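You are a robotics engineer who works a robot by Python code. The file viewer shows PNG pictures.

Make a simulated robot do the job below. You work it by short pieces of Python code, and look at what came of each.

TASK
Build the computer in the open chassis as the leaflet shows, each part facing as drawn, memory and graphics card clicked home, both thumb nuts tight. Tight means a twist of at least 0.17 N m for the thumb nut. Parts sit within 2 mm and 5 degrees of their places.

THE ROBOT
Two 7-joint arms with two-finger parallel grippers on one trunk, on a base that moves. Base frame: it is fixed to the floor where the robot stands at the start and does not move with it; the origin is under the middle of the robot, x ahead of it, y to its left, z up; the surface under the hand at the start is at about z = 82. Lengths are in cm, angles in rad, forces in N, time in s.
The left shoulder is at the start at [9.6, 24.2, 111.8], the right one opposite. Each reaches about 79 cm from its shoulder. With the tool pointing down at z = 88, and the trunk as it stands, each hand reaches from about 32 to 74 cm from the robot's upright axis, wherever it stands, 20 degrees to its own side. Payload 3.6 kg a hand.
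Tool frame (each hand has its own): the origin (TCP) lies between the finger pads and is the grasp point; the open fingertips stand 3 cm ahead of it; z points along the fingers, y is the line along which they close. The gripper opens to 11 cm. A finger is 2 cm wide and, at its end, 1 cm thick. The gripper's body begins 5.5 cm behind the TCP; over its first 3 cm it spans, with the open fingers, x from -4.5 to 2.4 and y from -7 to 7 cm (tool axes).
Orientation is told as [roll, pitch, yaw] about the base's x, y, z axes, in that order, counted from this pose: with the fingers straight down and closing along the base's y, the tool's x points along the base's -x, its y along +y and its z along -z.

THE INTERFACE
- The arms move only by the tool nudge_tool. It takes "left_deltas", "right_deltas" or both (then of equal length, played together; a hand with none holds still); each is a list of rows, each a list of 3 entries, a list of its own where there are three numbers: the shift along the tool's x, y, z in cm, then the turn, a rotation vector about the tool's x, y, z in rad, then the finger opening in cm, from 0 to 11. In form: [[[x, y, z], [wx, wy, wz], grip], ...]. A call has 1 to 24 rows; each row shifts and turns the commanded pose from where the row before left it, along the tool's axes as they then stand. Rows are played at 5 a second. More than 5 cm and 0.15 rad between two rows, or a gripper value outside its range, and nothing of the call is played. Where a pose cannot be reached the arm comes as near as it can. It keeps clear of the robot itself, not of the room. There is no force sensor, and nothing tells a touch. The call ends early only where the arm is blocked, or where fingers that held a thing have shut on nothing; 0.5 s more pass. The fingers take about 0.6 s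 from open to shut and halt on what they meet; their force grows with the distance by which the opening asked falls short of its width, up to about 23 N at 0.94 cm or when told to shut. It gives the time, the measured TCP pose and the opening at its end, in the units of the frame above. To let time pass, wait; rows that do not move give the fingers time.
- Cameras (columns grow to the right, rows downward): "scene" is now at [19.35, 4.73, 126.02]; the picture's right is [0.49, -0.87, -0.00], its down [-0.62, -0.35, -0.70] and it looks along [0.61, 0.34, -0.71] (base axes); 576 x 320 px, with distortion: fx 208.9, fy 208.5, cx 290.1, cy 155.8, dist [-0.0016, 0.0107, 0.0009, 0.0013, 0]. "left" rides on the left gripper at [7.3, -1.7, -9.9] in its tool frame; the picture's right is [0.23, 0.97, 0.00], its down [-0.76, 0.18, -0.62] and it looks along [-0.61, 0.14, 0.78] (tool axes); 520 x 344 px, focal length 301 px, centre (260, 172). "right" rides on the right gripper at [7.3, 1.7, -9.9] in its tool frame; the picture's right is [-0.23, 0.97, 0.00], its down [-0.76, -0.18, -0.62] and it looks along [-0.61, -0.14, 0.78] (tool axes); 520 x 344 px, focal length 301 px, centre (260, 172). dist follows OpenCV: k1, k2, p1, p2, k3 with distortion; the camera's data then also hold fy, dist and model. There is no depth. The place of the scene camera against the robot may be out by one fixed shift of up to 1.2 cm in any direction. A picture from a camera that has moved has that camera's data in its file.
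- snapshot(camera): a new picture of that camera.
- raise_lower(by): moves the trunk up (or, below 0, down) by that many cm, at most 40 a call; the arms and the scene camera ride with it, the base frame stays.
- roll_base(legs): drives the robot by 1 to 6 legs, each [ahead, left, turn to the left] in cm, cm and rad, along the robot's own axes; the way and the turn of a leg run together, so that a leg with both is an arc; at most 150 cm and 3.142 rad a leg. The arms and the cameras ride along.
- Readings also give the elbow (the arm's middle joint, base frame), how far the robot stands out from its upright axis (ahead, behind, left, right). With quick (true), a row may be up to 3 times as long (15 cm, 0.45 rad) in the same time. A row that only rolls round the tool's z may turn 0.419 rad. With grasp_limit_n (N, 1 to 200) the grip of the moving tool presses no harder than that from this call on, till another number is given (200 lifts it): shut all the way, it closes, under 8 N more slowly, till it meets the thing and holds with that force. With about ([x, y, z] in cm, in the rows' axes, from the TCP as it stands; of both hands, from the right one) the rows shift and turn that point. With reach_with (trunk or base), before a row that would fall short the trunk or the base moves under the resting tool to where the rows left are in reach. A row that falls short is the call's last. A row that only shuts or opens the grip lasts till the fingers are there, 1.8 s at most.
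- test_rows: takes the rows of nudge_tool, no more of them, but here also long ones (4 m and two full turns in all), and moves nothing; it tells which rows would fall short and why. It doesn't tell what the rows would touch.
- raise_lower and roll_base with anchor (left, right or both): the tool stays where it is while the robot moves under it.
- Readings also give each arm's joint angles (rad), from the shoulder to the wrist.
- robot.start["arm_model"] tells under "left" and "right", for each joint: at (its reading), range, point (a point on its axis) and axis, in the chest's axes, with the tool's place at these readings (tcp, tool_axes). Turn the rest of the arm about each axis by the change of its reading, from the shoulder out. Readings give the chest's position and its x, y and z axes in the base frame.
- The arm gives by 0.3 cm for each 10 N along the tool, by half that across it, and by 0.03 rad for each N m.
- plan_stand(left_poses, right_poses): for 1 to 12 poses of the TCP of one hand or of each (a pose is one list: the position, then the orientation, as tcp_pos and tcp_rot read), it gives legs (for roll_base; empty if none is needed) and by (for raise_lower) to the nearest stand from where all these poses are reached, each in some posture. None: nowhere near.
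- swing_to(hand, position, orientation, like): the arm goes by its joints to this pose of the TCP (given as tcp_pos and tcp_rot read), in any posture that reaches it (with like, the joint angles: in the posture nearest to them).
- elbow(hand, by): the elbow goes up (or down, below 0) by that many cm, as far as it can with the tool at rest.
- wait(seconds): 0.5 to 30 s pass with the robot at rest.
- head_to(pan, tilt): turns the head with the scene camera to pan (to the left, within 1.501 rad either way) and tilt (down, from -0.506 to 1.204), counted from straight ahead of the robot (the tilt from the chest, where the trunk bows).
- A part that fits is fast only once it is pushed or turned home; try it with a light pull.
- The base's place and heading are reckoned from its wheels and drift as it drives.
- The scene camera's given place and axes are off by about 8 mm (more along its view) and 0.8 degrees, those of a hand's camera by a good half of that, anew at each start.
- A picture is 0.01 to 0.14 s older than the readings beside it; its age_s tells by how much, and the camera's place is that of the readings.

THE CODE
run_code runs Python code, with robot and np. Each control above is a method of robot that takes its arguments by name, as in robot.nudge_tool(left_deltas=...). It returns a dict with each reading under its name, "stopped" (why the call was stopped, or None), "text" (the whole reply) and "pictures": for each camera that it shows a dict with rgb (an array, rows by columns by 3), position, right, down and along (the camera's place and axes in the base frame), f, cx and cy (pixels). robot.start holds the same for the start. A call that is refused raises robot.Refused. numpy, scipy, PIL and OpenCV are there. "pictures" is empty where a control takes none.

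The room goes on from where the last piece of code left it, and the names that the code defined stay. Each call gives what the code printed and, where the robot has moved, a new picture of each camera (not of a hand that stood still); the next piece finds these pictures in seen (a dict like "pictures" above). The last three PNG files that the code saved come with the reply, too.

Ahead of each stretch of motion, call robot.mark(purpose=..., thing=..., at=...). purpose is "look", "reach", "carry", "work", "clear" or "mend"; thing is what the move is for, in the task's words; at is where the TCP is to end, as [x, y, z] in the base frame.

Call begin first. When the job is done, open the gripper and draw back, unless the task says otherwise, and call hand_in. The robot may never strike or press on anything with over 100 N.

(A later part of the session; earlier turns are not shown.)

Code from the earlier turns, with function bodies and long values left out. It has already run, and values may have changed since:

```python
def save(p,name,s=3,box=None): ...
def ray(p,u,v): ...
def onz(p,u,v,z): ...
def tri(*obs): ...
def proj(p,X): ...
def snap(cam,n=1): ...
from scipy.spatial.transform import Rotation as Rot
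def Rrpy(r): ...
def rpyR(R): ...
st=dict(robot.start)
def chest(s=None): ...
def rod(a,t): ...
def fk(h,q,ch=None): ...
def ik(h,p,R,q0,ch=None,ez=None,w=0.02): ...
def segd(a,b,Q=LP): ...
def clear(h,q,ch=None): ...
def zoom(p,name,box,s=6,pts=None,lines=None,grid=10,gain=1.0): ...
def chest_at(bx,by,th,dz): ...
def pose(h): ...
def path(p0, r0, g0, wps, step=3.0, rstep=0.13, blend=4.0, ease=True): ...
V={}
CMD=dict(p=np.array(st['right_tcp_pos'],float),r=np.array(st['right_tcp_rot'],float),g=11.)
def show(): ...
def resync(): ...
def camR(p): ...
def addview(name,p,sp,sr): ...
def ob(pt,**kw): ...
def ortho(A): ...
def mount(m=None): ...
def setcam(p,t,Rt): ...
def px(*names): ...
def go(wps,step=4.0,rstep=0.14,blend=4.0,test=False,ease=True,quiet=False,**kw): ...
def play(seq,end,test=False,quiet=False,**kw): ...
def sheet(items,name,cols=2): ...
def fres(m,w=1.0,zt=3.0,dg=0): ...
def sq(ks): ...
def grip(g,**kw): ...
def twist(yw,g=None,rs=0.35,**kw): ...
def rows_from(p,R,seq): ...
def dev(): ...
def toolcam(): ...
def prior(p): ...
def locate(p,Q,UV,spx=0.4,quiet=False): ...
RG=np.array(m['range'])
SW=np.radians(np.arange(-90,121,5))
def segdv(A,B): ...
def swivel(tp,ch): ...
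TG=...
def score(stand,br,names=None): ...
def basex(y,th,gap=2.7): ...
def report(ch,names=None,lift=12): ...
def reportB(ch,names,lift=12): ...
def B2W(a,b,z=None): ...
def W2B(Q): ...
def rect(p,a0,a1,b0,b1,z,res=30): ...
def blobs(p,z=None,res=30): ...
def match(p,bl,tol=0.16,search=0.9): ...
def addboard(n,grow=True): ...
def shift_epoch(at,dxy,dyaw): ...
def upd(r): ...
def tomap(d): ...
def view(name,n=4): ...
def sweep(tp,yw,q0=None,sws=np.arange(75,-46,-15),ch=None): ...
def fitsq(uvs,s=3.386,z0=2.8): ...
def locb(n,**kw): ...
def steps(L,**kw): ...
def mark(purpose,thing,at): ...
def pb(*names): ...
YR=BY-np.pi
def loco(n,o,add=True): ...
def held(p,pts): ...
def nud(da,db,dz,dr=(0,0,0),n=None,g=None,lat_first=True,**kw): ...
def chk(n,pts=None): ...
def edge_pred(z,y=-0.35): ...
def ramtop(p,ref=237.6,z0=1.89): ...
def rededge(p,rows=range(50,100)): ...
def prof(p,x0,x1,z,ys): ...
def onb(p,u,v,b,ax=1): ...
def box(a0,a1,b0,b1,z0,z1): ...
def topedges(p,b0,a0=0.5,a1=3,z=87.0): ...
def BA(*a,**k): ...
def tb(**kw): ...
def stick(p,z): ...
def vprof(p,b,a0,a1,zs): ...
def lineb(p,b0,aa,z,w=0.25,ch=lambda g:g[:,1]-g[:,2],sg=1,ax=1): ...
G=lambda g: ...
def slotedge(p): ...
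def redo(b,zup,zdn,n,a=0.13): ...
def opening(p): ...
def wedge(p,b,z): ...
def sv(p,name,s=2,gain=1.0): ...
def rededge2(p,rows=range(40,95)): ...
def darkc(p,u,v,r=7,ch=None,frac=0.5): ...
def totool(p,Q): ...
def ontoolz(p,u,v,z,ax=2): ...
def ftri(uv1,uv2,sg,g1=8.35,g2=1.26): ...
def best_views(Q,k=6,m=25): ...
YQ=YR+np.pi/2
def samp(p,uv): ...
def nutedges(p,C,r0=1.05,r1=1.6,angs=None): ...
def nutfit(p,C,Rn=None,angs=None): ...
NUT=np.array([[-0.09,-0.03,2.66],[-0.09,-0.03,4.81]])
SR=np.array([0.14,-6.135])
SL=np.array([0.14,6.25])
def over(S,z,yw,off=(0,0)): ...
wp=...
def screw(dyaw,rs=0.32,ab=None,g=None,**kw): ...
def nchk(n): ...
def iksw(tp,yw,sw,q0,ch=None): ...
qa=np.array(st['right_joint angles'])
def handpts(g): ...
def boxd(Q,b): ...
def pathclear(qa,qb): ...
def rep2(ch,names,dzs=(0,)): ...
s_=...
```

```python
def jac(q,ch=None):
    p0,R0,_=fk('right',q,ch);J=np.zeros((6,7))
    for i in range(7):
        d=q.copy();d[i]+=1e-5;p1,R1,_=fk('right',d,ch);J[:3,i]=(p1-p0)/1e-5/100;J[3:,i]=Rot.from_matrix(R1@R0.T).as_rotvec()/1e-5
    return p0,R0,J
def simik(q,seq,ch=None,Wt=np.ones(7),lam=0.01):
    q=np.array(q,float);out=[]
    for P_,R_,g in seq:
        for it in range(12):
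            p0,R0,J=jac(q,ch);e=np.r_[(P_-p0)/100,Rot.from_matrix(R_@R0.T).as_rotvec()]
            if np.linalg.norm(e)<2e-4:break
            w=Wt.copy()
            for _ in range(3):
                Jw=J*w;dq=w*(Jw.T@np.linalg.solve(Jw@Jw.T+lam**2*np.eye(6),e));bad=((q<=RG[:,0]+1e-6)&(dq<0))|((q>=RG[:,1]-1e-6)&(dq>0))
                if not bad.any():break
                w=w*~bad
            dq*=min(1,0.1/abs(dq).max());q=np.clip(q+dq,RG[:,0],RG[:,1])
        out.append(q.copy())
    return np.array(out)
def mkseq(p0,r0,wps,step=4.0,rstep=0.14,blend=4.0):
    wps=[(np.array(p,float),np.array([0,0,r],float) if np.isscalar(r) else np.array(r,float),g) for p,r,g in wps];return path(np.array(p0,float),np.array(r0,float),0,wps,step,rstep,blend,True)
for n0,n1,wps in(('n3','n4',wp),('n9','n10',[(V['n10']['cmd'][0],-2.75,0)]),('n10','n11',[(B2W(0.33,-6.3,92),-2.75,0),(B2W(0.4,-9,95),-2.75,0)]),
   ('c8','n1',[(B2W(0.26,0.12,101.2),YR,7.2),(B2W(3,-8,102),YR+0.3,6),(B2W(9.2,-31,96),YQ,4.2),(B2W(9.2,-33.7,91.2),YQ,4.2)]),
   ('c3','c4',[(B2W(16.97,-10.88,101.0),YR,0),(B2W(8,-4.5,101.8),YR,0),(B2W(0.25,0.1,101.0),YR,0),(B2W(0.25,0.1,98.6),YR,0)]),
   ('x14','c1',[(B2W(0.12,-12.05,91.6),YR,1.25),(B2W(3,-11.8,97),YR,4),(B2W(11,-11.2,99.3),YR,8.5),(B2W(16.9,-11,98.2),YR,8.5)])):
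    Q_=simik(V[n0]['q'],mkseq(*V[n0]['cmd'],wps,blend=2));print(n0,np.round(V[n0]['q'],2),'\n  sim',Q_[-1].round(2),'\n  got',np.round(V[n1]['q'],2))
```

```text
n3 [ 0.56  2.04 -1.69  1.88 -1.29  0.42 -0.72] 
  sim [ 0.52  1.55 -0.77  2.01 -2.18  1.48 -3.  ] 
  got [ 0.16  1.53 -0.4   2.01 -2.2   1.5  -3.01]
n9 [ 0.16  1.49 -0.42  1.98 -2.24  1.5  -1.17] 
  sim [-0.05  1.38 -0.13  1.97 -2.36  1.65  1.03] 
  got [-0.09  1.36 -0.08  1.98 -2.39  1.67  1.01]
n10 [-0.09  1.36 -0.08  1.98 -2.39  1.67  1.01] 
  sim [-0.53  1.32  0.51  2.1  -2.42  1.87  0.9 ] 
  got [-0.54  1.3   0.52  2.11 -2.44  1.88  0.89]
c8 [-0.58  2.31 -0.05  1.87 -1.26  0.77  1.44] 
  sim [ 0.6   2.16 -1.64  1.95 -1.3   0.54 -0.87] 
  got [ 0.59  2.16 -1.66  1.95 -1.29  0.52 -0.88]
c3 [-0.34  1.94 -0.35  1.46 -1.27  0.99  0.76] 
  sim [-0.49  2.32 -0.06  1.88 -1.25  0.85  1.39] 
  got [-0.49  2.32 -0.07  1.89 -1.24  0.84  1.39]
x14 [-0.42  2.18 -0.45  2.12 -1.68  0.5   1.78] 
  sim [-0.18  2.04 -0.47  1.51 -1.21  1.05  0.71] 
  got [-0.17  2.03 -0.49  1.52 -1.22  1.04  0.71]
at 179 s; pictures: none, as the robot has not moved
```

```python
Q_=simik(V['n8']['q'],mkseq(*V['n8']['cmd'],[(V['n9']['cmd'][0],-0.45,0)]));print(np.round(V['n8']['q'],2),Q_[-1].round(2),np.round(V['n9']['q'],2))
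def simrep(wps,q=None,p0=None,r0=None,ch=None,every=4,**kw):
    q=st['right_joint angles'] if q is None else q;seq=mkseq(CMD['p'] if p0 is None else p0,CMD['r'] if r0 is None else r0,wps,**kw);Q_=simik(q,seq,ch)
    C_=np.array([list(clear('right',x,ch).values()) for x in Q_]);E_=[np.linalg.norm(fk('right',x,ch)[0]-s[0]) for x,s in zip(Q_,seq)]
    for i in sorted(set(list(range(every-1,len(Q_),every))+[len(Q_)-1])):print('  ',i,W2B(seq[i][0]).round(1),Q_[i].round(2),C_[i],round(E_[i],2))
    print('   min clear',C_.min(0),'max err %.2f'%max(E_));return Q_[-1]
q1_=simrep([(B2W(0.2,-6.6,92),0.6,0),(B2W(0.2,-6.15,90.4),1.2,0)],blend=1)
q2_=simrep([(B2W(0.2,-6.15,90.3),-4.8,0)],q1_,B2W(0.2,-6.15,90.4),[0,0,1.2],every=6)
```

```text
[ 0.15  1.5  -0.42  1.99 -2.23  1.48 -3.01] [ 0.02  1.42 -0.23  1.98 -2.32  1.59 -1.23] [ 0.16  1.49 -0.42  1.98 -2.24  1.5  -1.17]
   3 [ 0.4 -8.7 94.6] [-0.59  1.37  0.52  2.09 -2.36  1.78  0.48] [10.5 10.4 26.3 31. ] 0.0
   7 [ 0.3 -8.3 94.1] [-0.65  1.42  0.53  2.08 -2.31  1.7  -0.01] [11.6 11.6 26.6 33.6] 0.0
   11 [ 0.3 -7.9 93.6] [-0.7   1.46  0.54  2.07 -2.26  1.63 -0.52] [12.5 12.6 27.  34.6] 0.0
   15 [ 0.3 -7.5 93.1] [-0.74  1.5   0.55  2.05 -2.23  1.57 -1.02] [13.2 13.4 27.4 33.7] 0.0
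   19 [ 0.2 -7.1 92.6] [-0.77  1.53  0.54  2.04 -2.19  1.51 -1.53] [13.9 14.1 27.8 31.2] 0.0
   23 [ 0.2 -6.7 92. ] [-0.8   1.57  0.53  2.02 -2.16  1.45 -2.05] [14.5 14.8 28.2 27.7] 0.0
   27 [ 0.2 -6.3 90.9] [-0.83  1.62  0.5   2.   -2.12  1.37 -2.54] [15.3 15.7 28.6 24.2] 0.0
   29 [ 0.2 -6.1 90.4] [-0.84  1.65  0.48  1.98 -2.1   1.32 -2.73] [15.7 16.2 28.7 23.2] 0.0
   min clear [ 9.3  9.4 26.  23.2] max err 0.00
   5 [ 0.2 -6.1 90.4] [-0.87  1.64  0.52  1.98 -2.11  1.33 -1.96] [15.6 16.  28.7 28.3] 0.0
   11 [ 0.2 -6.1 90.4] [-0.91  1.64  0.55  1.98 -2.11  1.33 -1.13] [15.5 15.9 28.7 34. ] 0.0
   17 [ 0.2 -6.1 90.4] [-0.94  1.64  0.59  1.98 -2.11  1.34 -0.29] [15.4 15.9 28.7 36.6] 0.0
   23 [ 0.2 -6.1 90.3] [-0.96  1.63  0.62  1.98 -2.12  1.34  0.54] [15.3 15.8 28.7 34.9] 0.0
   29 [ 0.2 -6.1 90.3] [-0.99  1.63  0.64  1.98 -2.12  1.34  1.38] [15.3 15.7 28.7 29.8] 0.0
   35 [ 0.2 -6.1 90.3] [-1.02  1.63  0.67  1.98 -2.12  1.35  2.22] [15.2 15.7 28.7 24. ] 0.0
   41 [ 0.2 -6.1 90.3] [-1.15  1.6   0.84  1.97 -2.13  1.39  3.  ] [14.7 15.1 28.5 21.5] 0.84
   43 [ 0.2 -6.1 90.3] [-1.15  1.5   0.93  1.92 -2.14  1.51  3.  ] [13.9 14.1 27.5 20.6] 5.01
   min clear [13.9 14.1 27.5 20.6] max err 5.01
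at 179 s; pictures: none, as the robot has not moved
```

```python
SR=np.array([0.12,-6.15])
mark('reach','thumb nut',B2W(*SR,90.4))
go([(B2W(0.22,-6.6,92.1),0.6,3.1),(B2W(0.22,-6.1,91.6),1.3,3.1)],blend=1,rstep=0.148)
p=chk('n12',NUT)
C,R,ph,e,k=nutfit(p,B2W(*SR,87.87));print(W2B(C),R,ph,e,k)
```

```text
t 185.6 stop None pos [42.76, 56.98, 91.6] rot [-0.0, 0.003, 1.3021] g 3.3 | cmd [42.731 57.079 91.6  ] [0.  0.  1.3] 
   q [-0.726, 1.606, 0.424, 2.004, -2.131, 1.401, -2.871] elb [50.57, 31.09, 121.83] {'upper': 15.1, 'fore': 15.5, 'hand': 28.5, 'cam': 22.5} [[5.76, -0.175]]
   >> n12 T [ 0.159 -6.382 91.508] cmd [ 0.22 -6.1  91.6 ] lag z -0.09 rpy [0.    0.003 1.302] g 3.3 
      [[0.22, -6.32, 88.85], [0.22, -6.32, 86.7]]
[ 0.127 -6.13  87.87 ] 1.2217668775277517 0.3962059012418234 0.004036331310630955 90
at 186 s; pictures: scene, right
```

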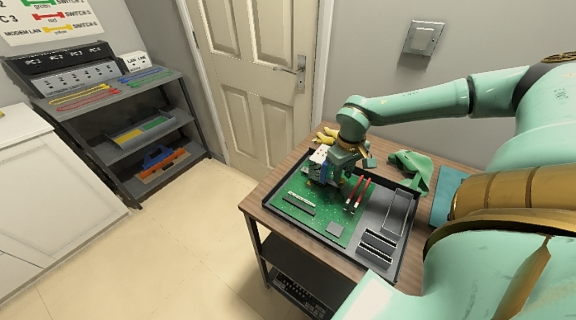

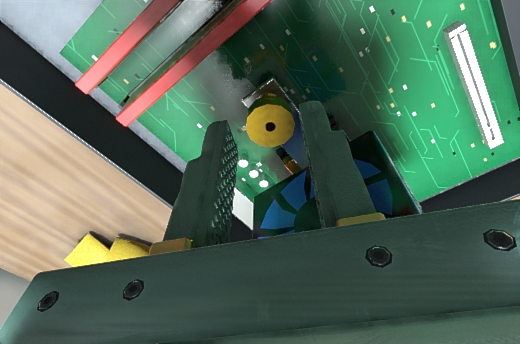

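```python
RN=1.222
nud(-0.03,0.22,-1.1,n=3,quiet=True)
p=chk('n13',NUT);C,R,ph,e,k=nutfit(p,B2W(*SR,87.87));print(W2B(C),R,ph,e,k,totool(p,C))
```

```text
>> n13 T [ 0.078 -6.004 90.44 ] cmd [ 0.19 -5.88 90.5 ] lag z -0.06 rpy [-0.001  0.003  1.299] g 3.3 
      [[0.14, -5.94, 87.78], [0.14, -5.95, 85.63]]
[ 0.123 -6.129 87.87 ] 1.2217241840481523 0.3880734487974431 0.006909428998458712 89 [ 0.088 -0.09   2.57 ]
at 186 s; pictures: scene, right
```

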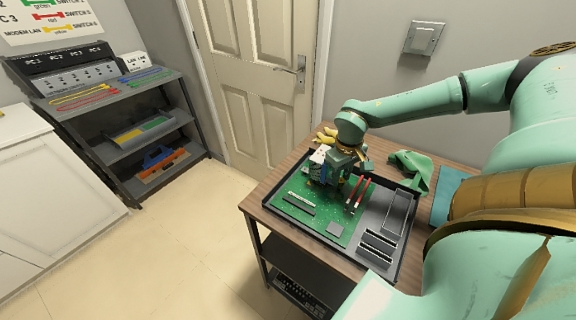

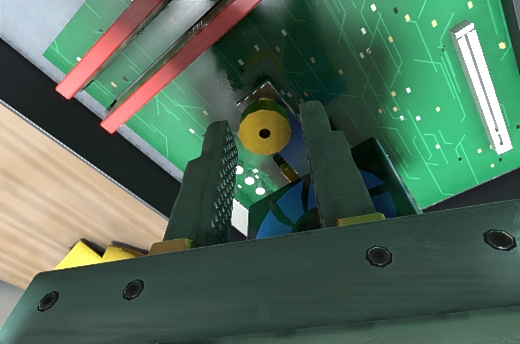

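```python
c=W2B(CMD['p']);r=CMD['r']
steps([(B2W(c[0]+0.04,c[1]-0.16,c[2]-0.03),r,3.0),(B2W(c[0]+0.04,c[1]-0.16,c[2]-0.03),r,0),(B2W(c[0]+0.04,c[1]-0.16,c[2]-0.03),r,0)],quiet=True)
def nchk(n,S=None,z=87.85):
    S=SR if S is None else S
    p=locb(n,quiet=True);C,zz,ph,e,k=nutfit(p,B2W(*S,z),RN);uv=darkc(p,*proj(p,[C])[0],8,ch=0)
    o,d=ray(p,*uv);s=(B2W(*S,0)[:2]-o[:2])@d[:2]/(d[:2]@d[:2]);H=o+d*s
    print('  >>',n,'T',W2B(p['T']),'cmd',W2B(CMD['p']),'rpy',rpyR(p['RT']),'g',st['right_gripper_width'])
    print('     nut by size',W2B(C),'on axis',W2B(H),'in tool',totool(p,H),'phase %.3f'%ph,'in hand %.1f deg'%np.degrees((ph-rpyR(p['RT'])[2]+np.pi/12)%(np.pi/6)-np.pi/12),round(e,3),k);return p
SR=np.array([0.122,-6.14])
p=nchk('n14')
```

```text
>> n14 T [ 0.116 -6.114 90.419] cmd [ 0.23 -6.04 90.47] rpy [0.    0.002 1.3  ] g 2.37
     nut by size [ 0.122 -6.144 87.896] on axis [ 0.112 -6.133 87.874] in tool [ 0.014 -0.006  2.545] phase 0.395 in hand 8.2 deg 0.01 79
at 187 s; pictures: scene, right
```

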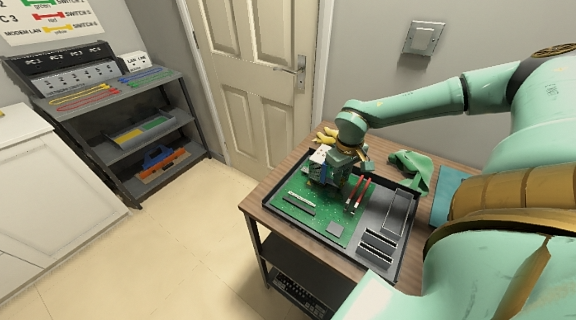

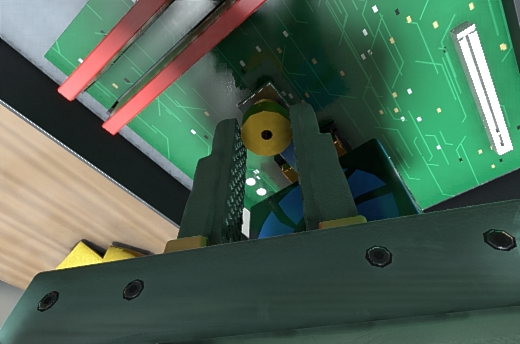

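```python
def screw(dyaw,dz=0,rs=0.38,g=None,**kw):
    g=float(CMD['g'] if g is None else g);sg=-np.sign(dyaw);rows=[];left=abs(dyaw)
    if dz:rows.append([[0,0,float(-dz)],[0,0,float(sg*0.14)],g]);left-=0.14
    n=int(np.ceil(left/rs-1e-9));rows+=[[[0,0,0],[0,0,float(sg*left/n)],g]]*n
    t=robot.test_rows(right_deltas=rows)['text']
    if 'every row is in reach' not in t: raise RuntimeError('not moved: '+t)
    r=upd(robot.nudge_tool(right_deltas=rows,**kw))
    if r['stopped'] or 'out of reach' in r['text'] or 'blocked' in r['text']:
        print(r['stopped'],r['text']);resync();raise RuntimeError('stopped')
    CMD.update(p=CMD['p']+[0,0,dz],r=CMD['r']+[0,0,dyaw],g=g);show();return r
mark('work','thumb nut',B2W(*SR,90.3))
screw(-4.05,-0.12)
p=nchk('n15');zoom(p,'a.png',(205,70,325,170),8,gain=1.4)
```

```text
t 190.2 stop None pos [42.53, 56.9, 90.33] rot [-0.004, -0.004, -2.7569] g 2.37 | cmd [42.732 57.14  90.35 ] [ 0.    0.   -2.75] 
   q [-0.798, 1.644, 0.436, 1.984, -2.094, 1.314, 1.229] elb [50.36, 32.26, 122.3] {'upper': 15.7, 'fore': 16.1, 'hand': 28.6, 'cam': 30.8} [[1.745, -4.363]]
  >> n15 T [ 0.099 -6.188 90.368] cmd [ 0.23 -6.04 90.35] rpy [-0.004 -0.002 -2.754] g 2.37
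     nut by size [ 0.075 -6.162 87.793] on axis [ 0.123 -6.161 87.852] in tool [ 0.033 -0.011  2.516] phase 0.013 in hand 8.5 deg 0.007 89
at 190 s; pictures: scene, right, a.png
```

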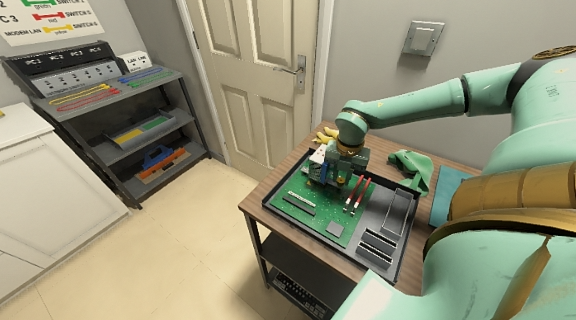

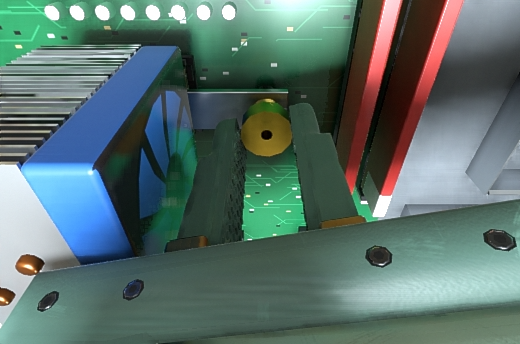

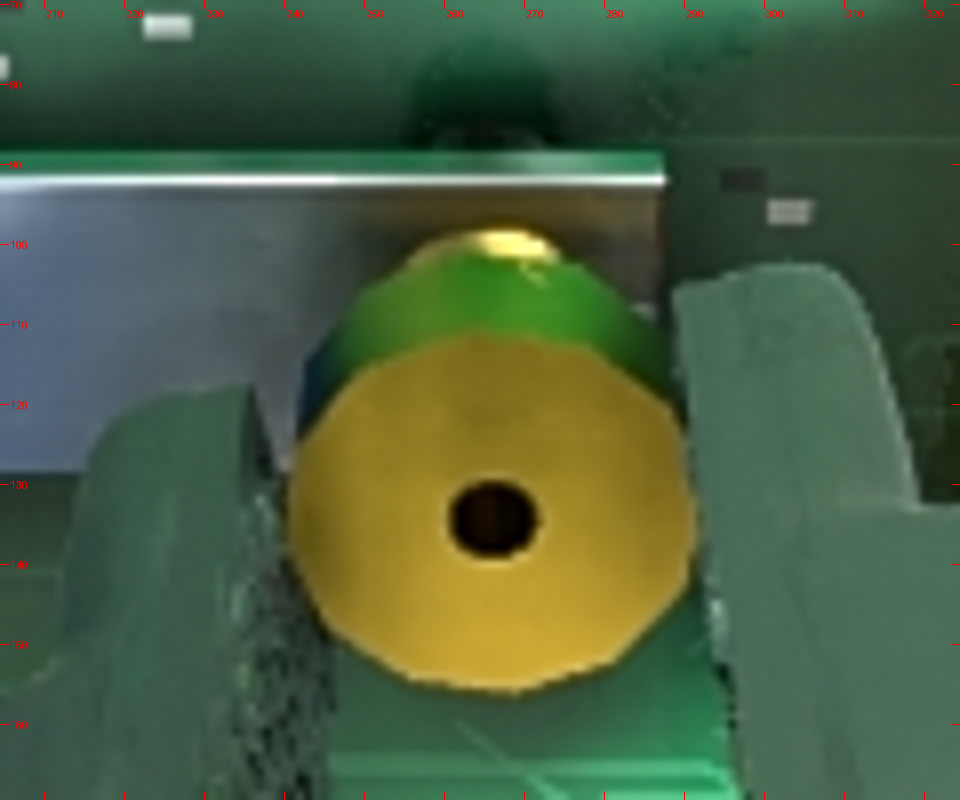

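```python
screw(-1.6,0,rs=0.4)
p=nchk('n16');zoom(p,'a.png',(205,70,325,170),8,gain=1.4)
def nre(n,S=None,z=87.85):
    S=SR if S is None else S
    p=V[n];C,zz,ph,e,k=nutfit(p,B2W(*S,z),RN);uv=darkc(p,*proj(p,[C])[0],8,ch=0)
    o,d=ray(p,*uv);s=(B2W(*S,0)[:2]-o[:2])@d[:2]/(d[:2]@d[:2]);H=o+d*s
    print(n,'yaw %.2f'%p['cmd'][1][2],'Tz %.3f'%p['T'][2],'size',W2B(C),'axis',W2B(H),np.round(uv,2))
for n in('n8','n10','n11','n12','n13','n14','n15','n16'):nre(n)
```

```text
t 191.3 stop None pos [42.67, 57.05, 90.31] rot [-0.003, -0.006, 1.9311] g 2.37 | cmd [42.732 57.14  90.35 ] [ 0.    0.   -4.35] 
   q [-0.808, 1.639, 0.452, 1.99, -2.108, 1.316, 2.831] elb [50.49, 32.06, 122.35] {'upper': 15.6, 'fore': 16.0, 'hand': 28.6, 'cam': 21.7} [[0.175, -5.934]]
  >> n16 T [ 0.095 -6.161 90.349] cmd [ 0.23 -6.04 90.35] rpy [-0.002 -0.007  1.932] g 2.37
     nut by size [ 0.113 -6.157 87.843] on axis [ 0.097 -6.14  87.808] in tool [-0.003 -0.     2.541] phase 0.522 in hand 9.2 deg 0.027 68
n8 yaw 1.40 Tz 90.477 size [ 0.123 -6.133 87.925] axis [ 0.114 -6.135 87.927] [266.41 135.1 ]
n10 yaw -2.75 Tz 90.413 size [ 0.071 -6.153 87.845] axis [ 0.122 -6.149 87.911] [266.3  135.34]
n11 yaw -2.75 Tz 94.933 size [ 0.088 -6.143 87.865] axis [ 0.118 -6.15  87.948] [214.18  98.3 ]
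n12 yaw 1.30 Tz 91.508 size [ 0.13  -6.127 87.862] axis [ 0.109 -6.131 87.885] [269.98 126.32]
n13 yaw 1.30 Tz 90.440 size [ 0.123 -6.129 87.87 ] axis [ 0.114 -6.134 87.878] [264.35 133.09]
n14 yaw 1.30 Tz 90.419 size [ 0.122 -6.144 87.896] axis [ 0.112 -6.133 87.874] [266.34 134.4 ]
n15 yaw -2.75 Tz 90.368 size [ 0.075 -6.162 87.793] axis [ 0.123 -6.161 87.852] [266.16 134.41]
n16 yaw -4.35 Tz 90.349 size [ 0.113 -6.157 87.843] axis [ 0.097 -6.14  87.808] [266.55 134.73]
at 191 s; pictures: scene, right, a.png
```

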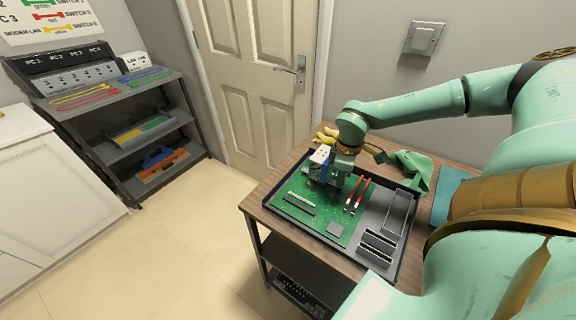

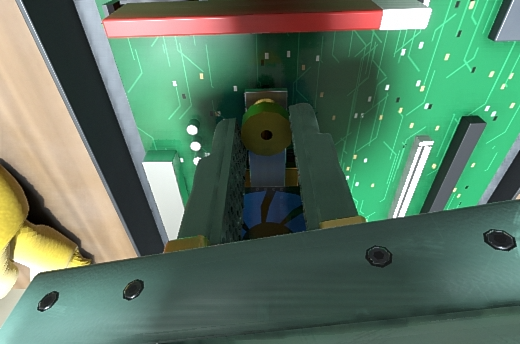

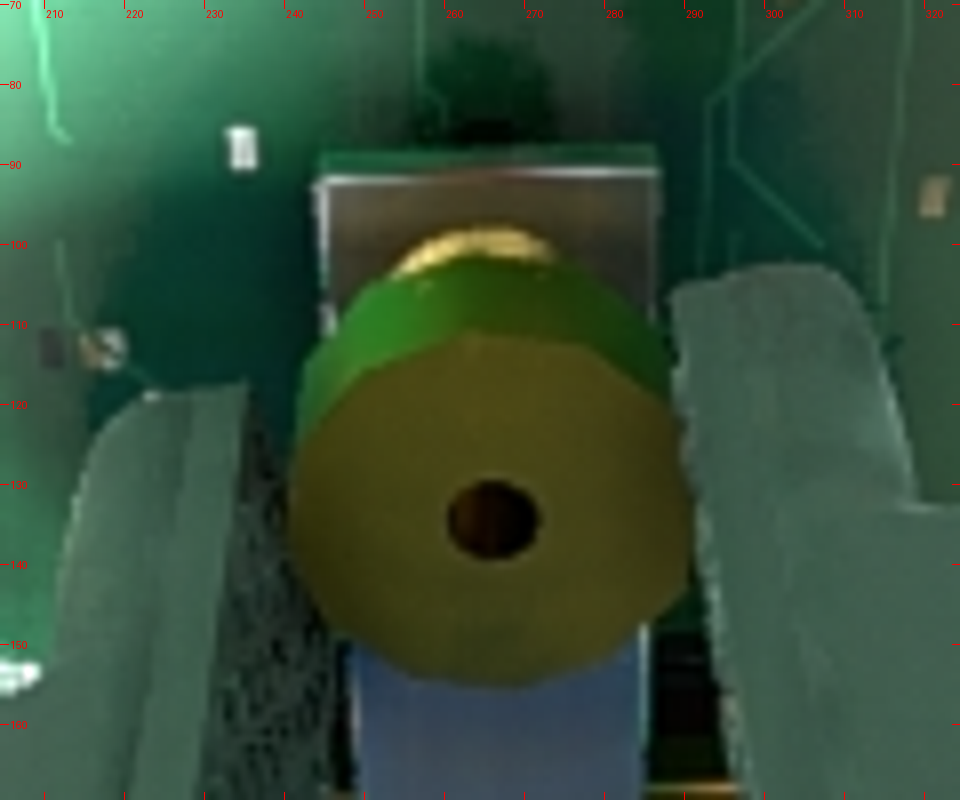

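```python
grip(2.9)
assert 2.8<st['right_gripper_width']<3.1
screw(5.7,0,rs=0.41)
p=nchk('n17')
```

```text
t 192.0 stop None pos [42.65, 56.96, 90.3] rot [-0.006, 0.002, 1.9271] g 2.85 | cmd [42.732 57.14  90.35 ] [ 0.    0.   -4.35] 
   q [-0.812, 1.646, 0.45, 1.986, -2.108, 1.318, 2.834] elb [50.34, 32.74, 122.16] {'upper': 15.7, 'fore': 16.2, 'hand': 28.7, 'cam': 21.7} [[0.175, -5.934]]
t 195.3 stop None pos [42.81, 56.95, 90.26] rot [0.001, -0.005, 1.3541] g 2.85 | cmd [42.732 57.14  90.35 ] [0.   0.   1.35] 
   q [-0.555, 1.822, 0.052, 1.981, -1.925, 1.065, -2.77] elb [49.76, 35.21, 127.1] {'upper': 19.8, 'fore': 20.3, 'hand': 28.4, 'cam': 22.3} [[5.76, -0.349]]
  >> n17 T [ 0.149 -6.255 90.219] cmd [ 0.23 -6.04 90.35] rpy [ 0.002 -0.004  1.355] g 2.85
     nut by size [ 0.121 -6.139 87.821] on axis [ 0.11  -6.133 87.81 ] in tool [-0.09   0.075  2.41 ] phase 0.511 in hand 11.6 deg 0.009 89
at 195 s; pictures: scene, right
```

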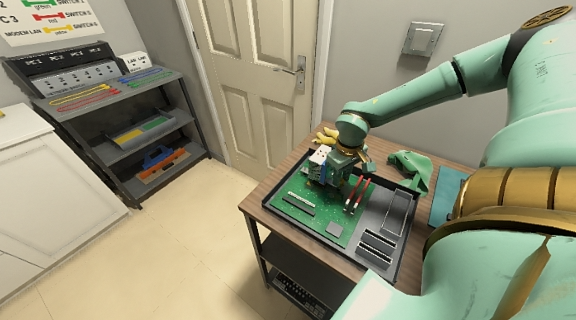

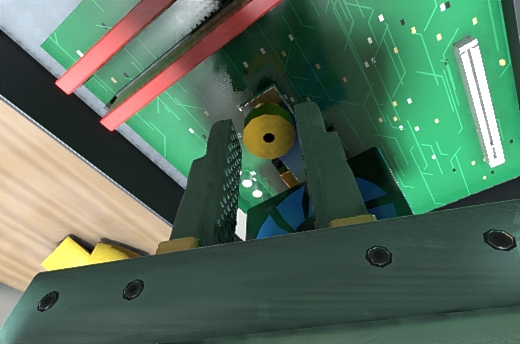

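```python
def closeon(da,db,dz,**kw):
    c=W2B(CMD['p']);r=CMD['r'];t=B2W(c[0]+da,c[1]+db,c[2]+dz)
    steps([(t,r,0),(t,r,0)],quiet=True,**kw)
closeon(-0.01,0.08,0.03)
p=nchk('n18')
screw(-4.1,0,rs=0.41)
p=nchk('n19')
```

```text
>> n18 T [ 0.063 -6.257 90.238] cmd [ 0.22 -5.96 90.38] rpy [ 0.003 -0.002  1.356] g 2.25
     nut by size [ 0.129 -6.143 87.827] on axis [ 0.113 -6.134 87.81 ] in tool [-0.126 -0.009  2.428] phase 0.459 in hand 8.6 deg 0.017 84
t 198.6 stop None pos [42.5, 56.95, 90.2] rot [0.001, 0.001, -2.7519] g 2.25 | cmd [42.709 57.218 90.38 ] [ 0.    0.   -2.75] 
   q [-0.728, 1.665, 0.351, 1.984, -2.084, 1.288, 1.244] elb [50.34, 32.9, 122.85] {'upper': 16.2, 'fore': 16.6, 'hand': 28.6, 'cam': 30.9} [[1.745, -4.363]]
  >> n19 T [ 0.215 -6.138 90.208] cmd [ 0.22 -5.96 90.38] rpy [ 0.001  0.002 -2.751] g 2.25
     nut by size [ 0.078 -6.156 87.734] on axis [ 0.122 -6.152 87.788] in tool [-0.099 -0.009  2.419] phase 0.025 in hand 9.0 deg 0.01 87
at 199 s; pictures: scene, right
```

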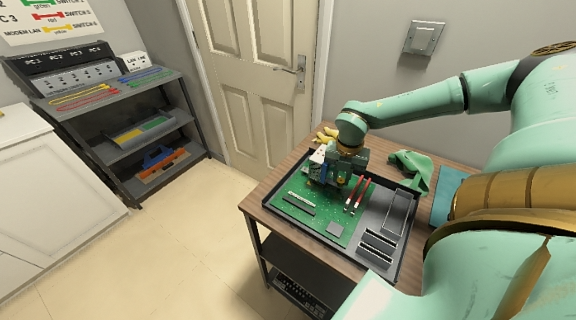

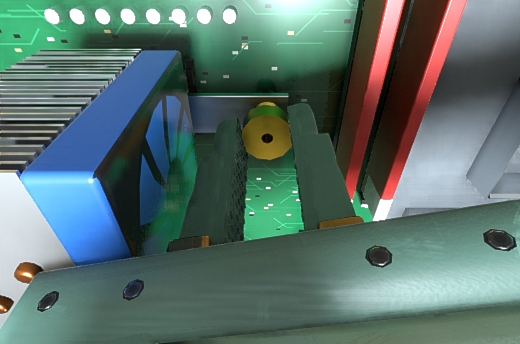

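```python
screw(-1.5,0,rs=0.41)
p=nchk('n20');zoom(p,'a.png',(205,70,325,170),8,gain=1.6)
```

```text
t 199.8 stop None pos [42.77, 56.92, 90.14] rot [0.002, 0.004, 2.0291] g 2.25 | cmd [42.709 57.218 90.38 ] [ 0.    0.   -4.25] 
   q [-0.775, 1.66, 0.401, 1.981, -2.086, 1.302, 2.735] elb [50.33, 32.7, 122.91] {'upper': 16.0, 'fore': 16.5, 'hand': 28.7, 'cam': 21.9} [[0.175, -5.934]]
  >> n20 T [ 0.14  -6.249 90.196] cmd [ 0.22 -5.96 90.38] rpy [0.003 0.005 2.032] g 2.25
     nut by size [ 0.101 -6.119 87.713] on axis [ 0.113 -6.141 87.738] in tool [-0.124 -0.013  2.458] phase 0.118 in hand 10.4 deg 0.059 75
at 200 s; pictures: scene, right, a.png
```

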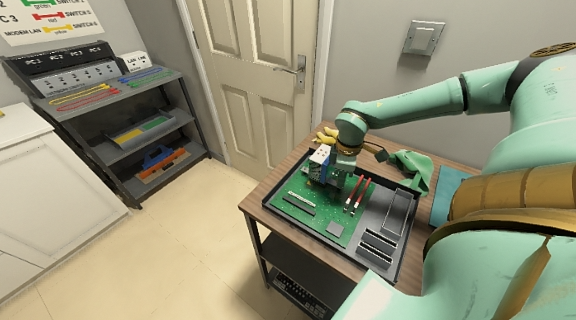

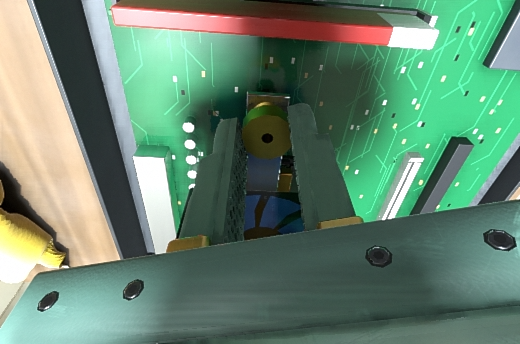

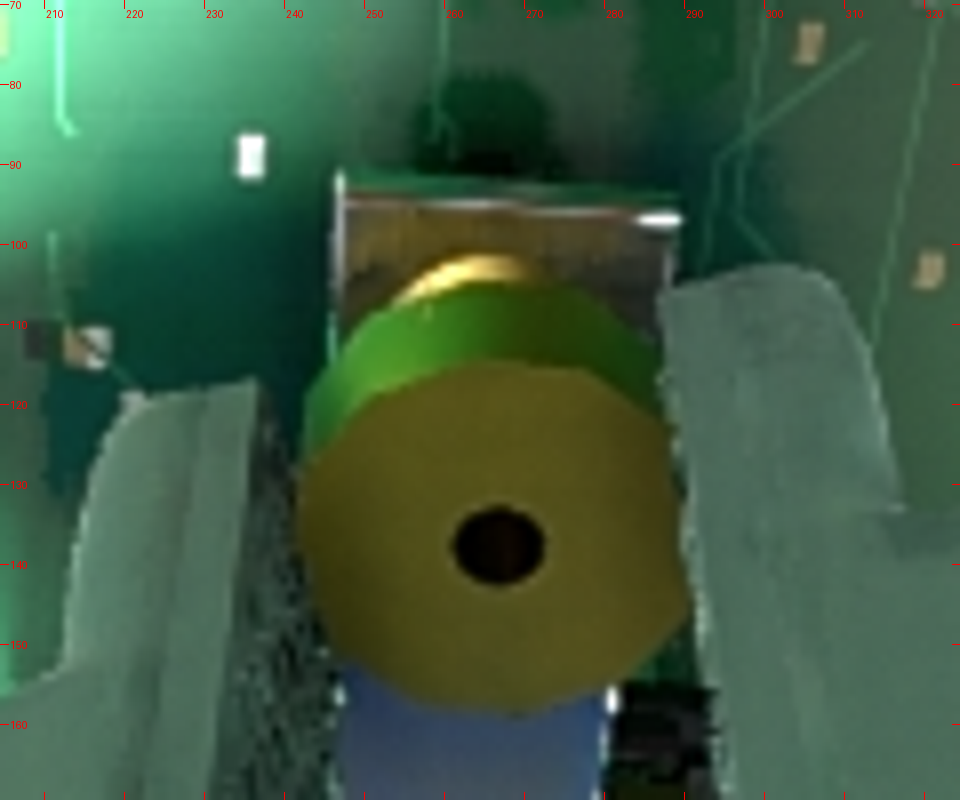

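```python
def wind(n,dy,S=None,z=87.7):
    S=SR if S is None else S
    grip(2.9);assert 2.75<st['right_gripper_width']<3.1
    screw(dy,0,rs=0.41);return nchk(n,S,z)
p=wind('n21',5.65)
e=np.r_[SR,90.32]-W2B(p['T']);print(e)
assert abs(e).max()<0.3
closeon(*(e*0.8));p=nchk('n22',z=87.7)
screw(-4.15,0,rs=0.418);p=nchk('n23',z=87.7)
```

```text
t 200.6 stop None pos [42.66, 57.18, 90.33] rot [0.002, -0.004, 2.0331] g 2.95 | cmd [42.709 57.218 90.38 ] [ 0.    0.   -4.25] 
   q [-0.766, 1.653, 0.403, 1.983, -2.087, 1.304, 2.73] elb [50.39, 32.29, 122.66] {'upper': 15.9, 'fore': 16.4, 'hand': 28.7, 'cam': 21.9} [[0.175, -5.934]]
t 204.0 stop None pos [42.67, 57.02, 90.34] rot [0.0, -0.003, 1.4021] g 2.95 | cmd [42.709 57.218 90.38 ] [0.  0.  1.4] 
   q [-0.545, 1.946, -0.038, 1.981, -1.799, 0.92, -2.773] elb [48.93, 37.28, 129.64] {'upper': 22.1, 'fore': 22.9, 'hand': 28.7, 'cam': 22.3} [[5.934, -0.175]]
  >> n21 T [ 0.134 -6.158 90.335] cmd [ 0.22 -5.96 90.38] rpy [ 0.001 -0.001  1.403] g 2.95
     nut by size [ 0.121 -6.139 87.738] on axis [ 0.105 -6.13  87.73 ] in tool [-0.014  0.035  2.606] phase 0.065 in hand 13.4 deg 0.01 86
[-0.012  0.018 -0.015]
  >> n22 T [ 0.116 -6.128 90.333] cmd [ 0.211 -5.946 90.368] rpy [0.001 0.001 1.403] g 2.3
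     nut by size [ 0.134 -6.122 87.713] on axis [ 0.115 -6.136 87.744] in tool [ 0.006 -0.004  2.589] phase 0.092 in hand 14.9 deg 0.01 78
t 207.3 stop None pos [42.4, 57.02, 90.31] rot [0.003, 0.0, -2.7579] g 2.21 | cmd [42.698 57.23  90.368] [ 0.    0.   -2.75] 
   q [-0.689, 1.684, 0.3, 1.984, -2.063, 1.271, 1.258] elb [50.42, 33.12, 123.29] {'upper': 16.6, 'fore': 17.0, 'hand': 28.7, 'cam': 30.8} [[1.745, -4.363]]
  >> n23 T [ 0.09  -6.163 90.294] cmd [ 0.211 -5.946 90.368] rpy [ 0.003  0.    -2.756] g 2.21
     nut by size [ 0.085 -6.157 87.671] on axis [ 0.122 -6.152 87.71 ] in tool [ 0.033 -0.011  2.583] phase 0.243 in hand -8.1 deg 0.01 89
at 207 s; pictures: scene, right
```

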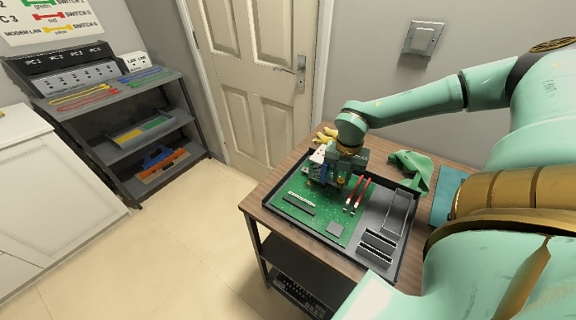

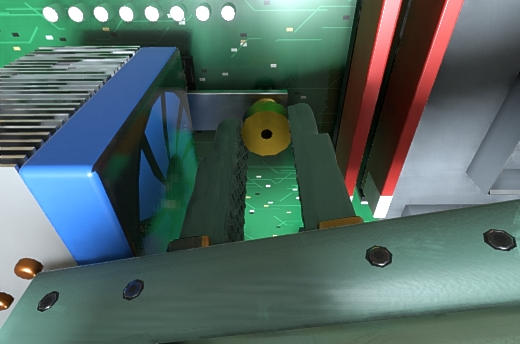

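```python
screw(-1.45,0,rs=0.38)
p=nchk('n24',z=87.68);zoom(p,'a.png',(205,70,325,170),8,gain=1.6)
```

```text
t 208.9 stop None pos [42.63, 57.0, 90.22] rot [0.002, 0.0, 2.0831] g 2.21 | cmd [42.698 57.23  90.368] [ 0.   0.  -4.2] 
   q [-0.747, 1.667, 0.372, 1.983, -2.079, 1.293, 2.688] elb [50.3, 32.75, 122.72] {'upper': 16.2, 'fore': 16.6, 'hand': 28.7, 'cam': 22.0} [[0.349, -5.76]]
  >> n24 T [ 0.104 -6.14  90.276] cmd [ 0.211 -5.946 90.368] rpy [0.002 0.001 2.083] g 2.21
     nut by size [ 0.123 -6.133 87.645] on axis [ 0.117 -6.141 87.656] in tool [ 0.003 -0.018  2.62 ] phase 0.332 in hand -10.4 deg 0.033 85
at 209 s; pictures: scene, right, a.png
```

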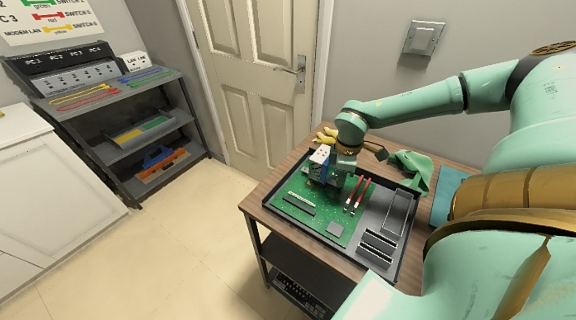

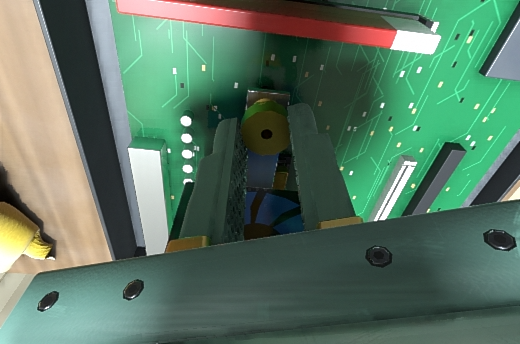

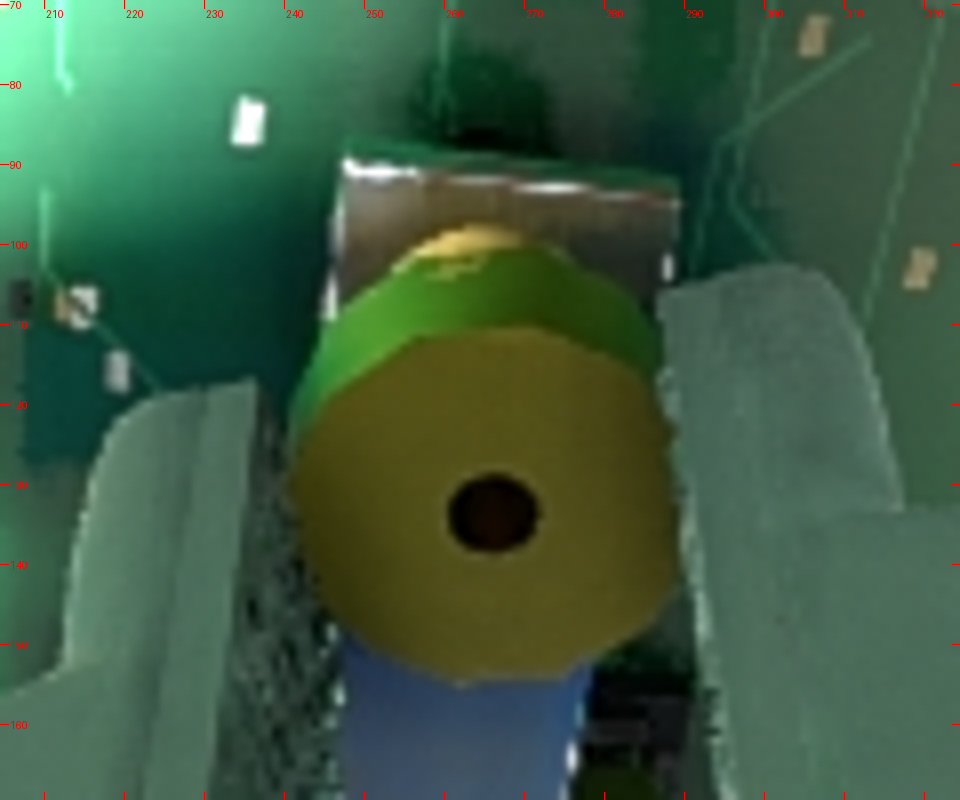

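```python
p=wind('n25',5.6,z=87.65)
e=np.r_[SR,90.27]-W2B(p['T']);print(e)
assert abs(e).max()<0.3
closeon(*(e*0.8));p=nchk('n26',z=87.65)
screw(-4.15,0,rs=0.418);p=nchk('n27',z=87.62)
```

```text
t 209.7 stop None pos [42.46, 57.06, 90.52] rot [-0.001, 0.0, 2.0821] g 2.97 | cmd [42.698 57.23  90.368] [ 0.   0.  -4.2] 
   q [-0.738, 1.663, 0.372, 1.986, -2.086, 1.302, 2.688] elb [50.54, 32.62, 122.59] {'upper': 16.1, 'fore': 16.6, 'hand': 28.7, 'cam': 22.0} [[0.349, -5.76]]
t 213.2 stop None pos [42.65, 57.07, 90.39] rot [0.0, -0.003, 1.4041] g 2.97 | cmd [42.698 57.23  90.368] [0.  0.  1.4] 
   q [-0.538, 1.936, -0.037, 1.984, -1.813, 0.932, -2.773] elb [48.97, 37.14, 129.36] {'upper': 22.1, 'fore': 22.8, 'hand': 28.7, 'cam': 22.3} [[5.934, -0.175]]
  >> n25 T [ 0.105 -6.16  90.429] cmd [ 0.211 -5.946 90.368] rpy [ 0.001 -0.003  1.403] g 2.97
     nut by size [ 0.123 -6.133 87.668] on axis [ 0.112 -6.135 87.669] in tool [-0.019 -0.001  2.76 ] phase 0.383 in hand 1.6 deg 0.007 83
[ 0.017  0.02  -0.159]
  >> n26 T [ 0.104 -6.132 90.41 ] cmd [ 0.224 -5.929 90.241] rpy [ 0.    -0.002  1.404] g 2.25
     nut by size [ 0.122 -6.143 87.686] on axis [ 0.114 -6.136 87.666] in tool [ 0.007 -0.012  2.745] phase 0.483 in hand 7.2 deg 0.015 78
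t 216.2 stop None pos [42.45, 56.94, 90.4] rot [0.008, 0.001, -2.7479] g 2.23 | cmd [42.708 57.248 90.241] [ 0.    0.   -2.75] 
   q [-0.705, 1.689, 0.314, 1.981, -2.063, 1.271, 1.253] elb [50.33, 33.12, 123.55] {'upper': 16.9, 'fore': 17.3, 'hand': 28.8, 'cam': 30.9} [[1.745, -4.363]]
  >> n27 T [ 0.095 -6.146 90.336] cmd [ 0.224 -5.929 90.241] rpy [ 0.006  0.002 -2.749] g 2.23
     nut by size [ 0.069 -6.154 87.574] on axis [ 0.122 -6.149 87.643] in tool [ 0.02  -0.008  2.693] phase 0.004 in hand 7.7 deg 0.009 86
at 216 s; pictures: scene, right
```

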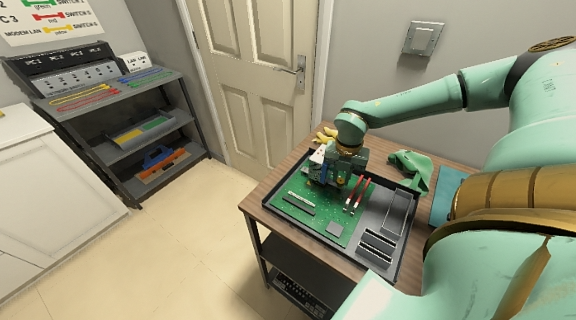

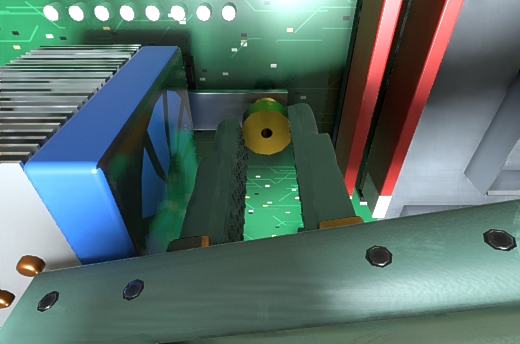

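```python
screw(-1.55,0,rs=0.4)
p=nchk('n28',z=87.6);zoom(p,'a.png',(205,70,325,170),8,gain=1.6)
# bracket height from its corners in views of opposite sides
sheet([('n27',(240,78,300,110),12,dict(gain=1.4)),('n28',(235,78,295,110),12,dict(gain=1.6)),('n25',(230,70,290,110),12,dict(gain=1.6)),('n11',(190,55,250,95),12,dict(gain=1.2))],'b.png',2)
```

```text
t 217.4 stop None pos [42.49, 57.08, 90.34] rot [0.004, 0.002, 1.9851] g 2.25 | cmd [42.708 57.248 90.241] [ 0.   0.  -4.3] 
   q [-0.763, 1.67, 0.384, 1.979, -2.075, 1.29, 2.784] elb [50.31, 32.67, 123.07] {'upper': 16.4, 'fore': 16.8, 'hand': 28.8, 'cam': 21.9} [[0.175, -5.934]]
  >> n28 T [ 0.104 -6.114 90.289] cmd [ 0.224 -5.929 90.241] rpy [0.003 0.003 1.987] g 2.25
     nut by size [ 0.132 -6.182 87.688] on axis [ 0.116 -6.14  87.607] in tool [ 0.021 -0.014  2.682] phase 0.280 in hand -7.8 deg 0.028 75
at 217 s; pictures: scene, right, a.png, b.png
```

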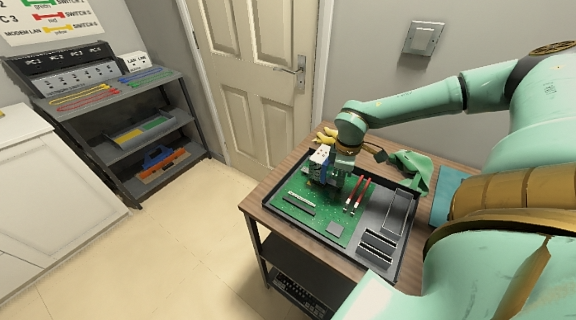

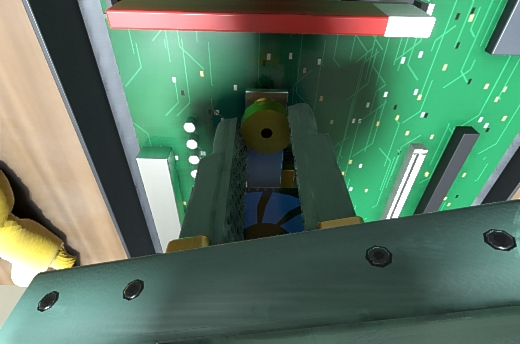

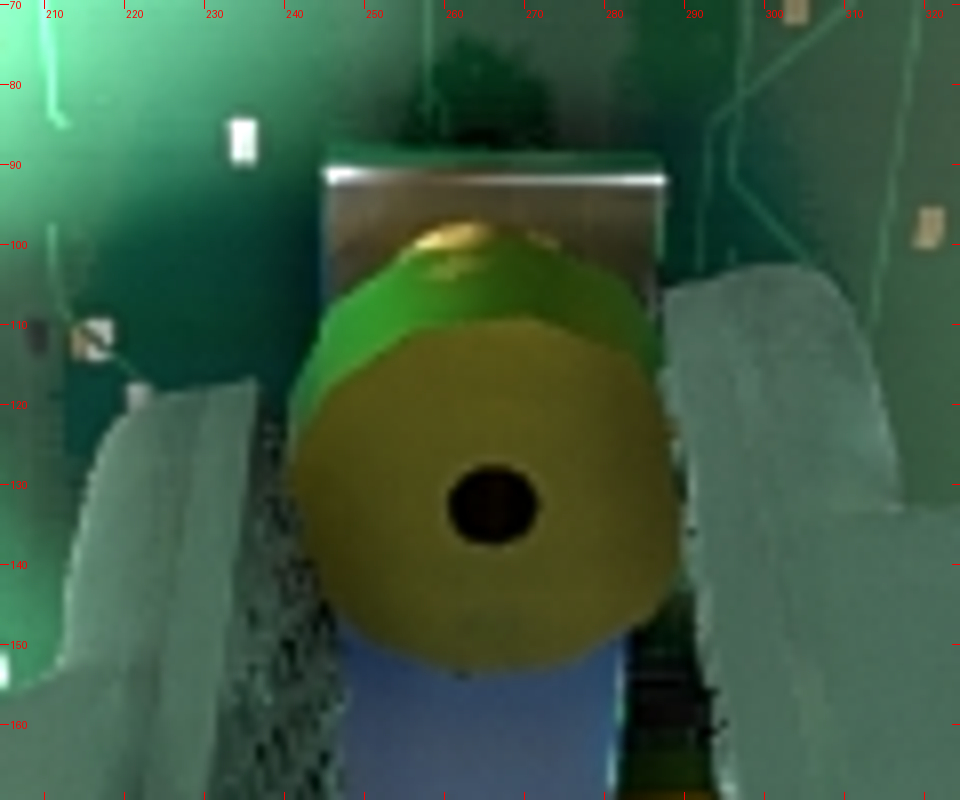

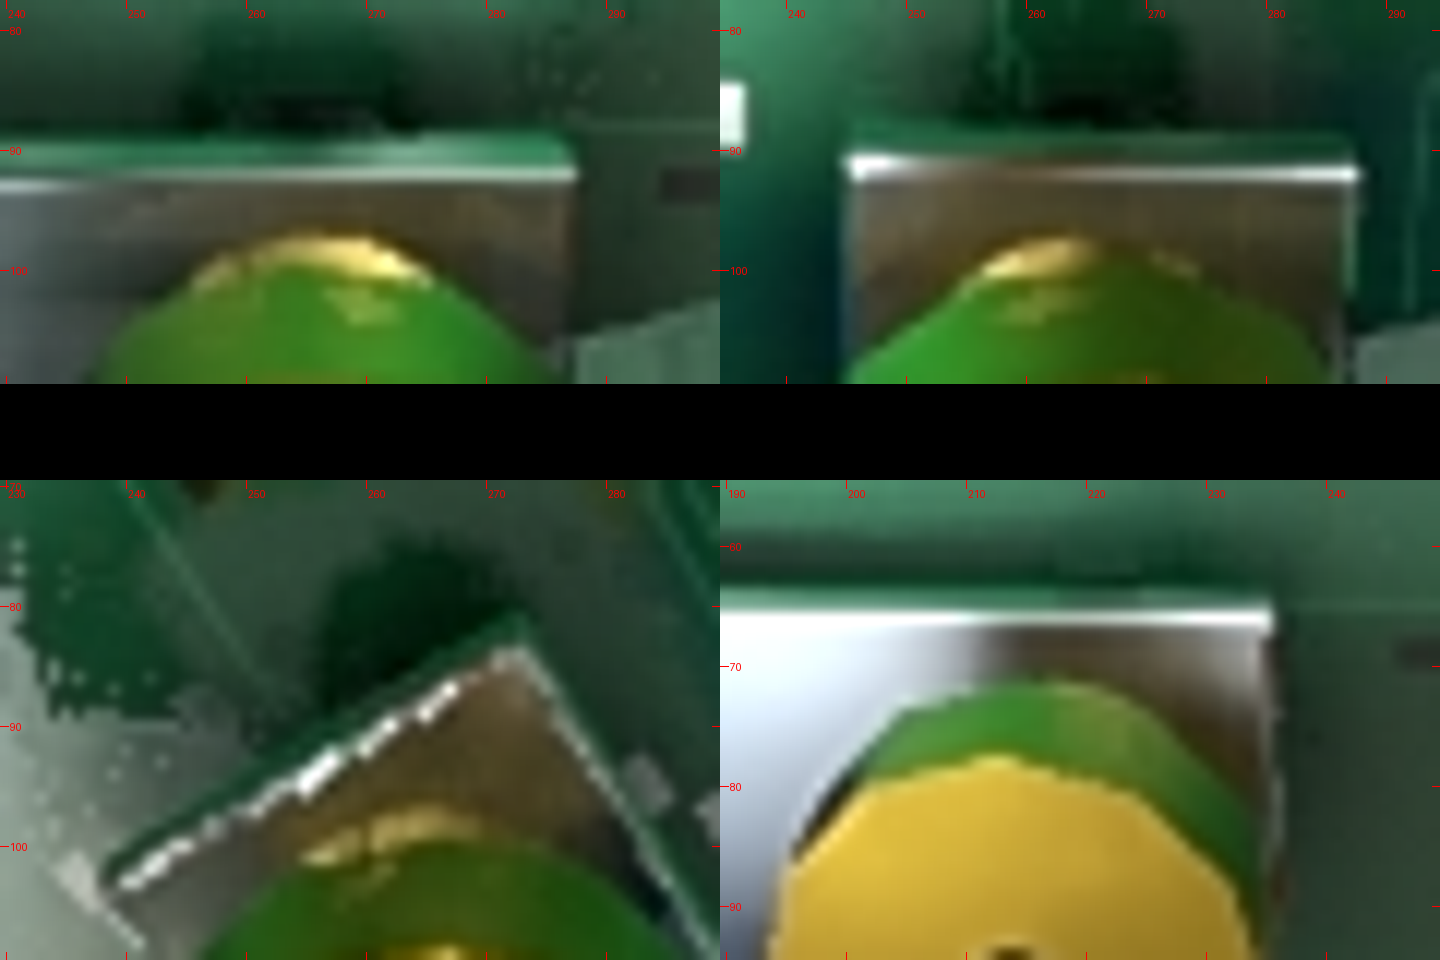

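```python
p=wind('n29',1.6,z=87.6)
e=np.r_[SR,90.22]-W2B(p['T']);print(e)
assert abs(e).max()<0.3
closeon(*(e*0.9));p=nchk('n30',z=87.6)
screw(-0.72,0,rs=0.2);p=nchk('n31',z=87.6)
```

```text
t 217.9 stop None pos [42.52, 57.12, 90.3] rot [-0.006, 0.001, 1.9851] g 2.95 | cmd [42.708 57.248 90.241] [ 0.   0.  -4.3] 
   q [-0.761, 1.669, 0.384, 1.983, -2.087, 1.288, 2.796] elb [50.38, 32.62, 122.74] {'upper': 16.3, 'fore': 16.7, 'hand': 28.8, 'cam': 21.9} [[0.175, -5.934]]
t 219.2 stop None pos [42.5, 57.08, 90.37] rot [-0.001, 0.0, -2.6949] g 2.95 | cmd [42.708 57.248 90.241] [ 0.   0.  -2.7] 
   q [-0.705, 1.669, 0.328, 1.984, -2.075, 1.283, 1.187] elb [50.44, 32.76, 122.87] {'upper': 16.4, 'fore': 16.8, 'hand': 28.8, 'cam': 31.4} [[1.745, -4.363]]
  >> n29 T [ 0.143 -6.054 90.307] cmd [ 0.224 -5.929 90.241] rpy [-0.002  0.001 -2.696] g 2.95
     nut by size [ 0.085 -6.151 87.592] on axis [ 0.123 -6.148 87.637] in tool [-0.048  0.089  2.67 ] phase 0.288 in hand -9.0 deg 0.005 90
[-0.021 -0.086 -0.087]
  >> n30 T [ 0.134 -6.168 90.294] cmd [ 0.205 -6.007 90.162] rpy [-0.003  0.003 -2.703] g 2.24
     nut by size [ 0.074 -6.16  87.581] on axis [ 0.123 -6.151 87.639] in tool [-0.015 -0.012  2.654] phase 0.288 in hand -8.6 deg 0.008 87
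t 221.3 stop None pos [42.69, 57.02, 90.26] rot [-0.001, 0.003, 2.8561] g 2.3 | cmd [42.702 57.169 90.162] [ 0.    0.   -3.42] 
   q [-0.735, 1.665, 0.356, 1.986, -2.087, 1.288, 1.922] elb [50.39, 32.81, 122.39] {'upper': 16.2, 'fore': 16.7, 'hand': 28.7, 'cam': 26.0} [[1.047, -5.061]]
  >> n31 T [ 0.142 -6.198 90.176] cmd [ 0.205 -6.007 90.162] rpy [-0.004  0.003  2.859] g 2.3
     nut by size [ 0.122 -6.151 87.632] on axis [ 0.114 -6.151 87.618] in tool [-0.054 -0.022  2.559] phase 0.308 in hand 3.8 deg 0.021 85
at 221 s; pictures: scene, right
```

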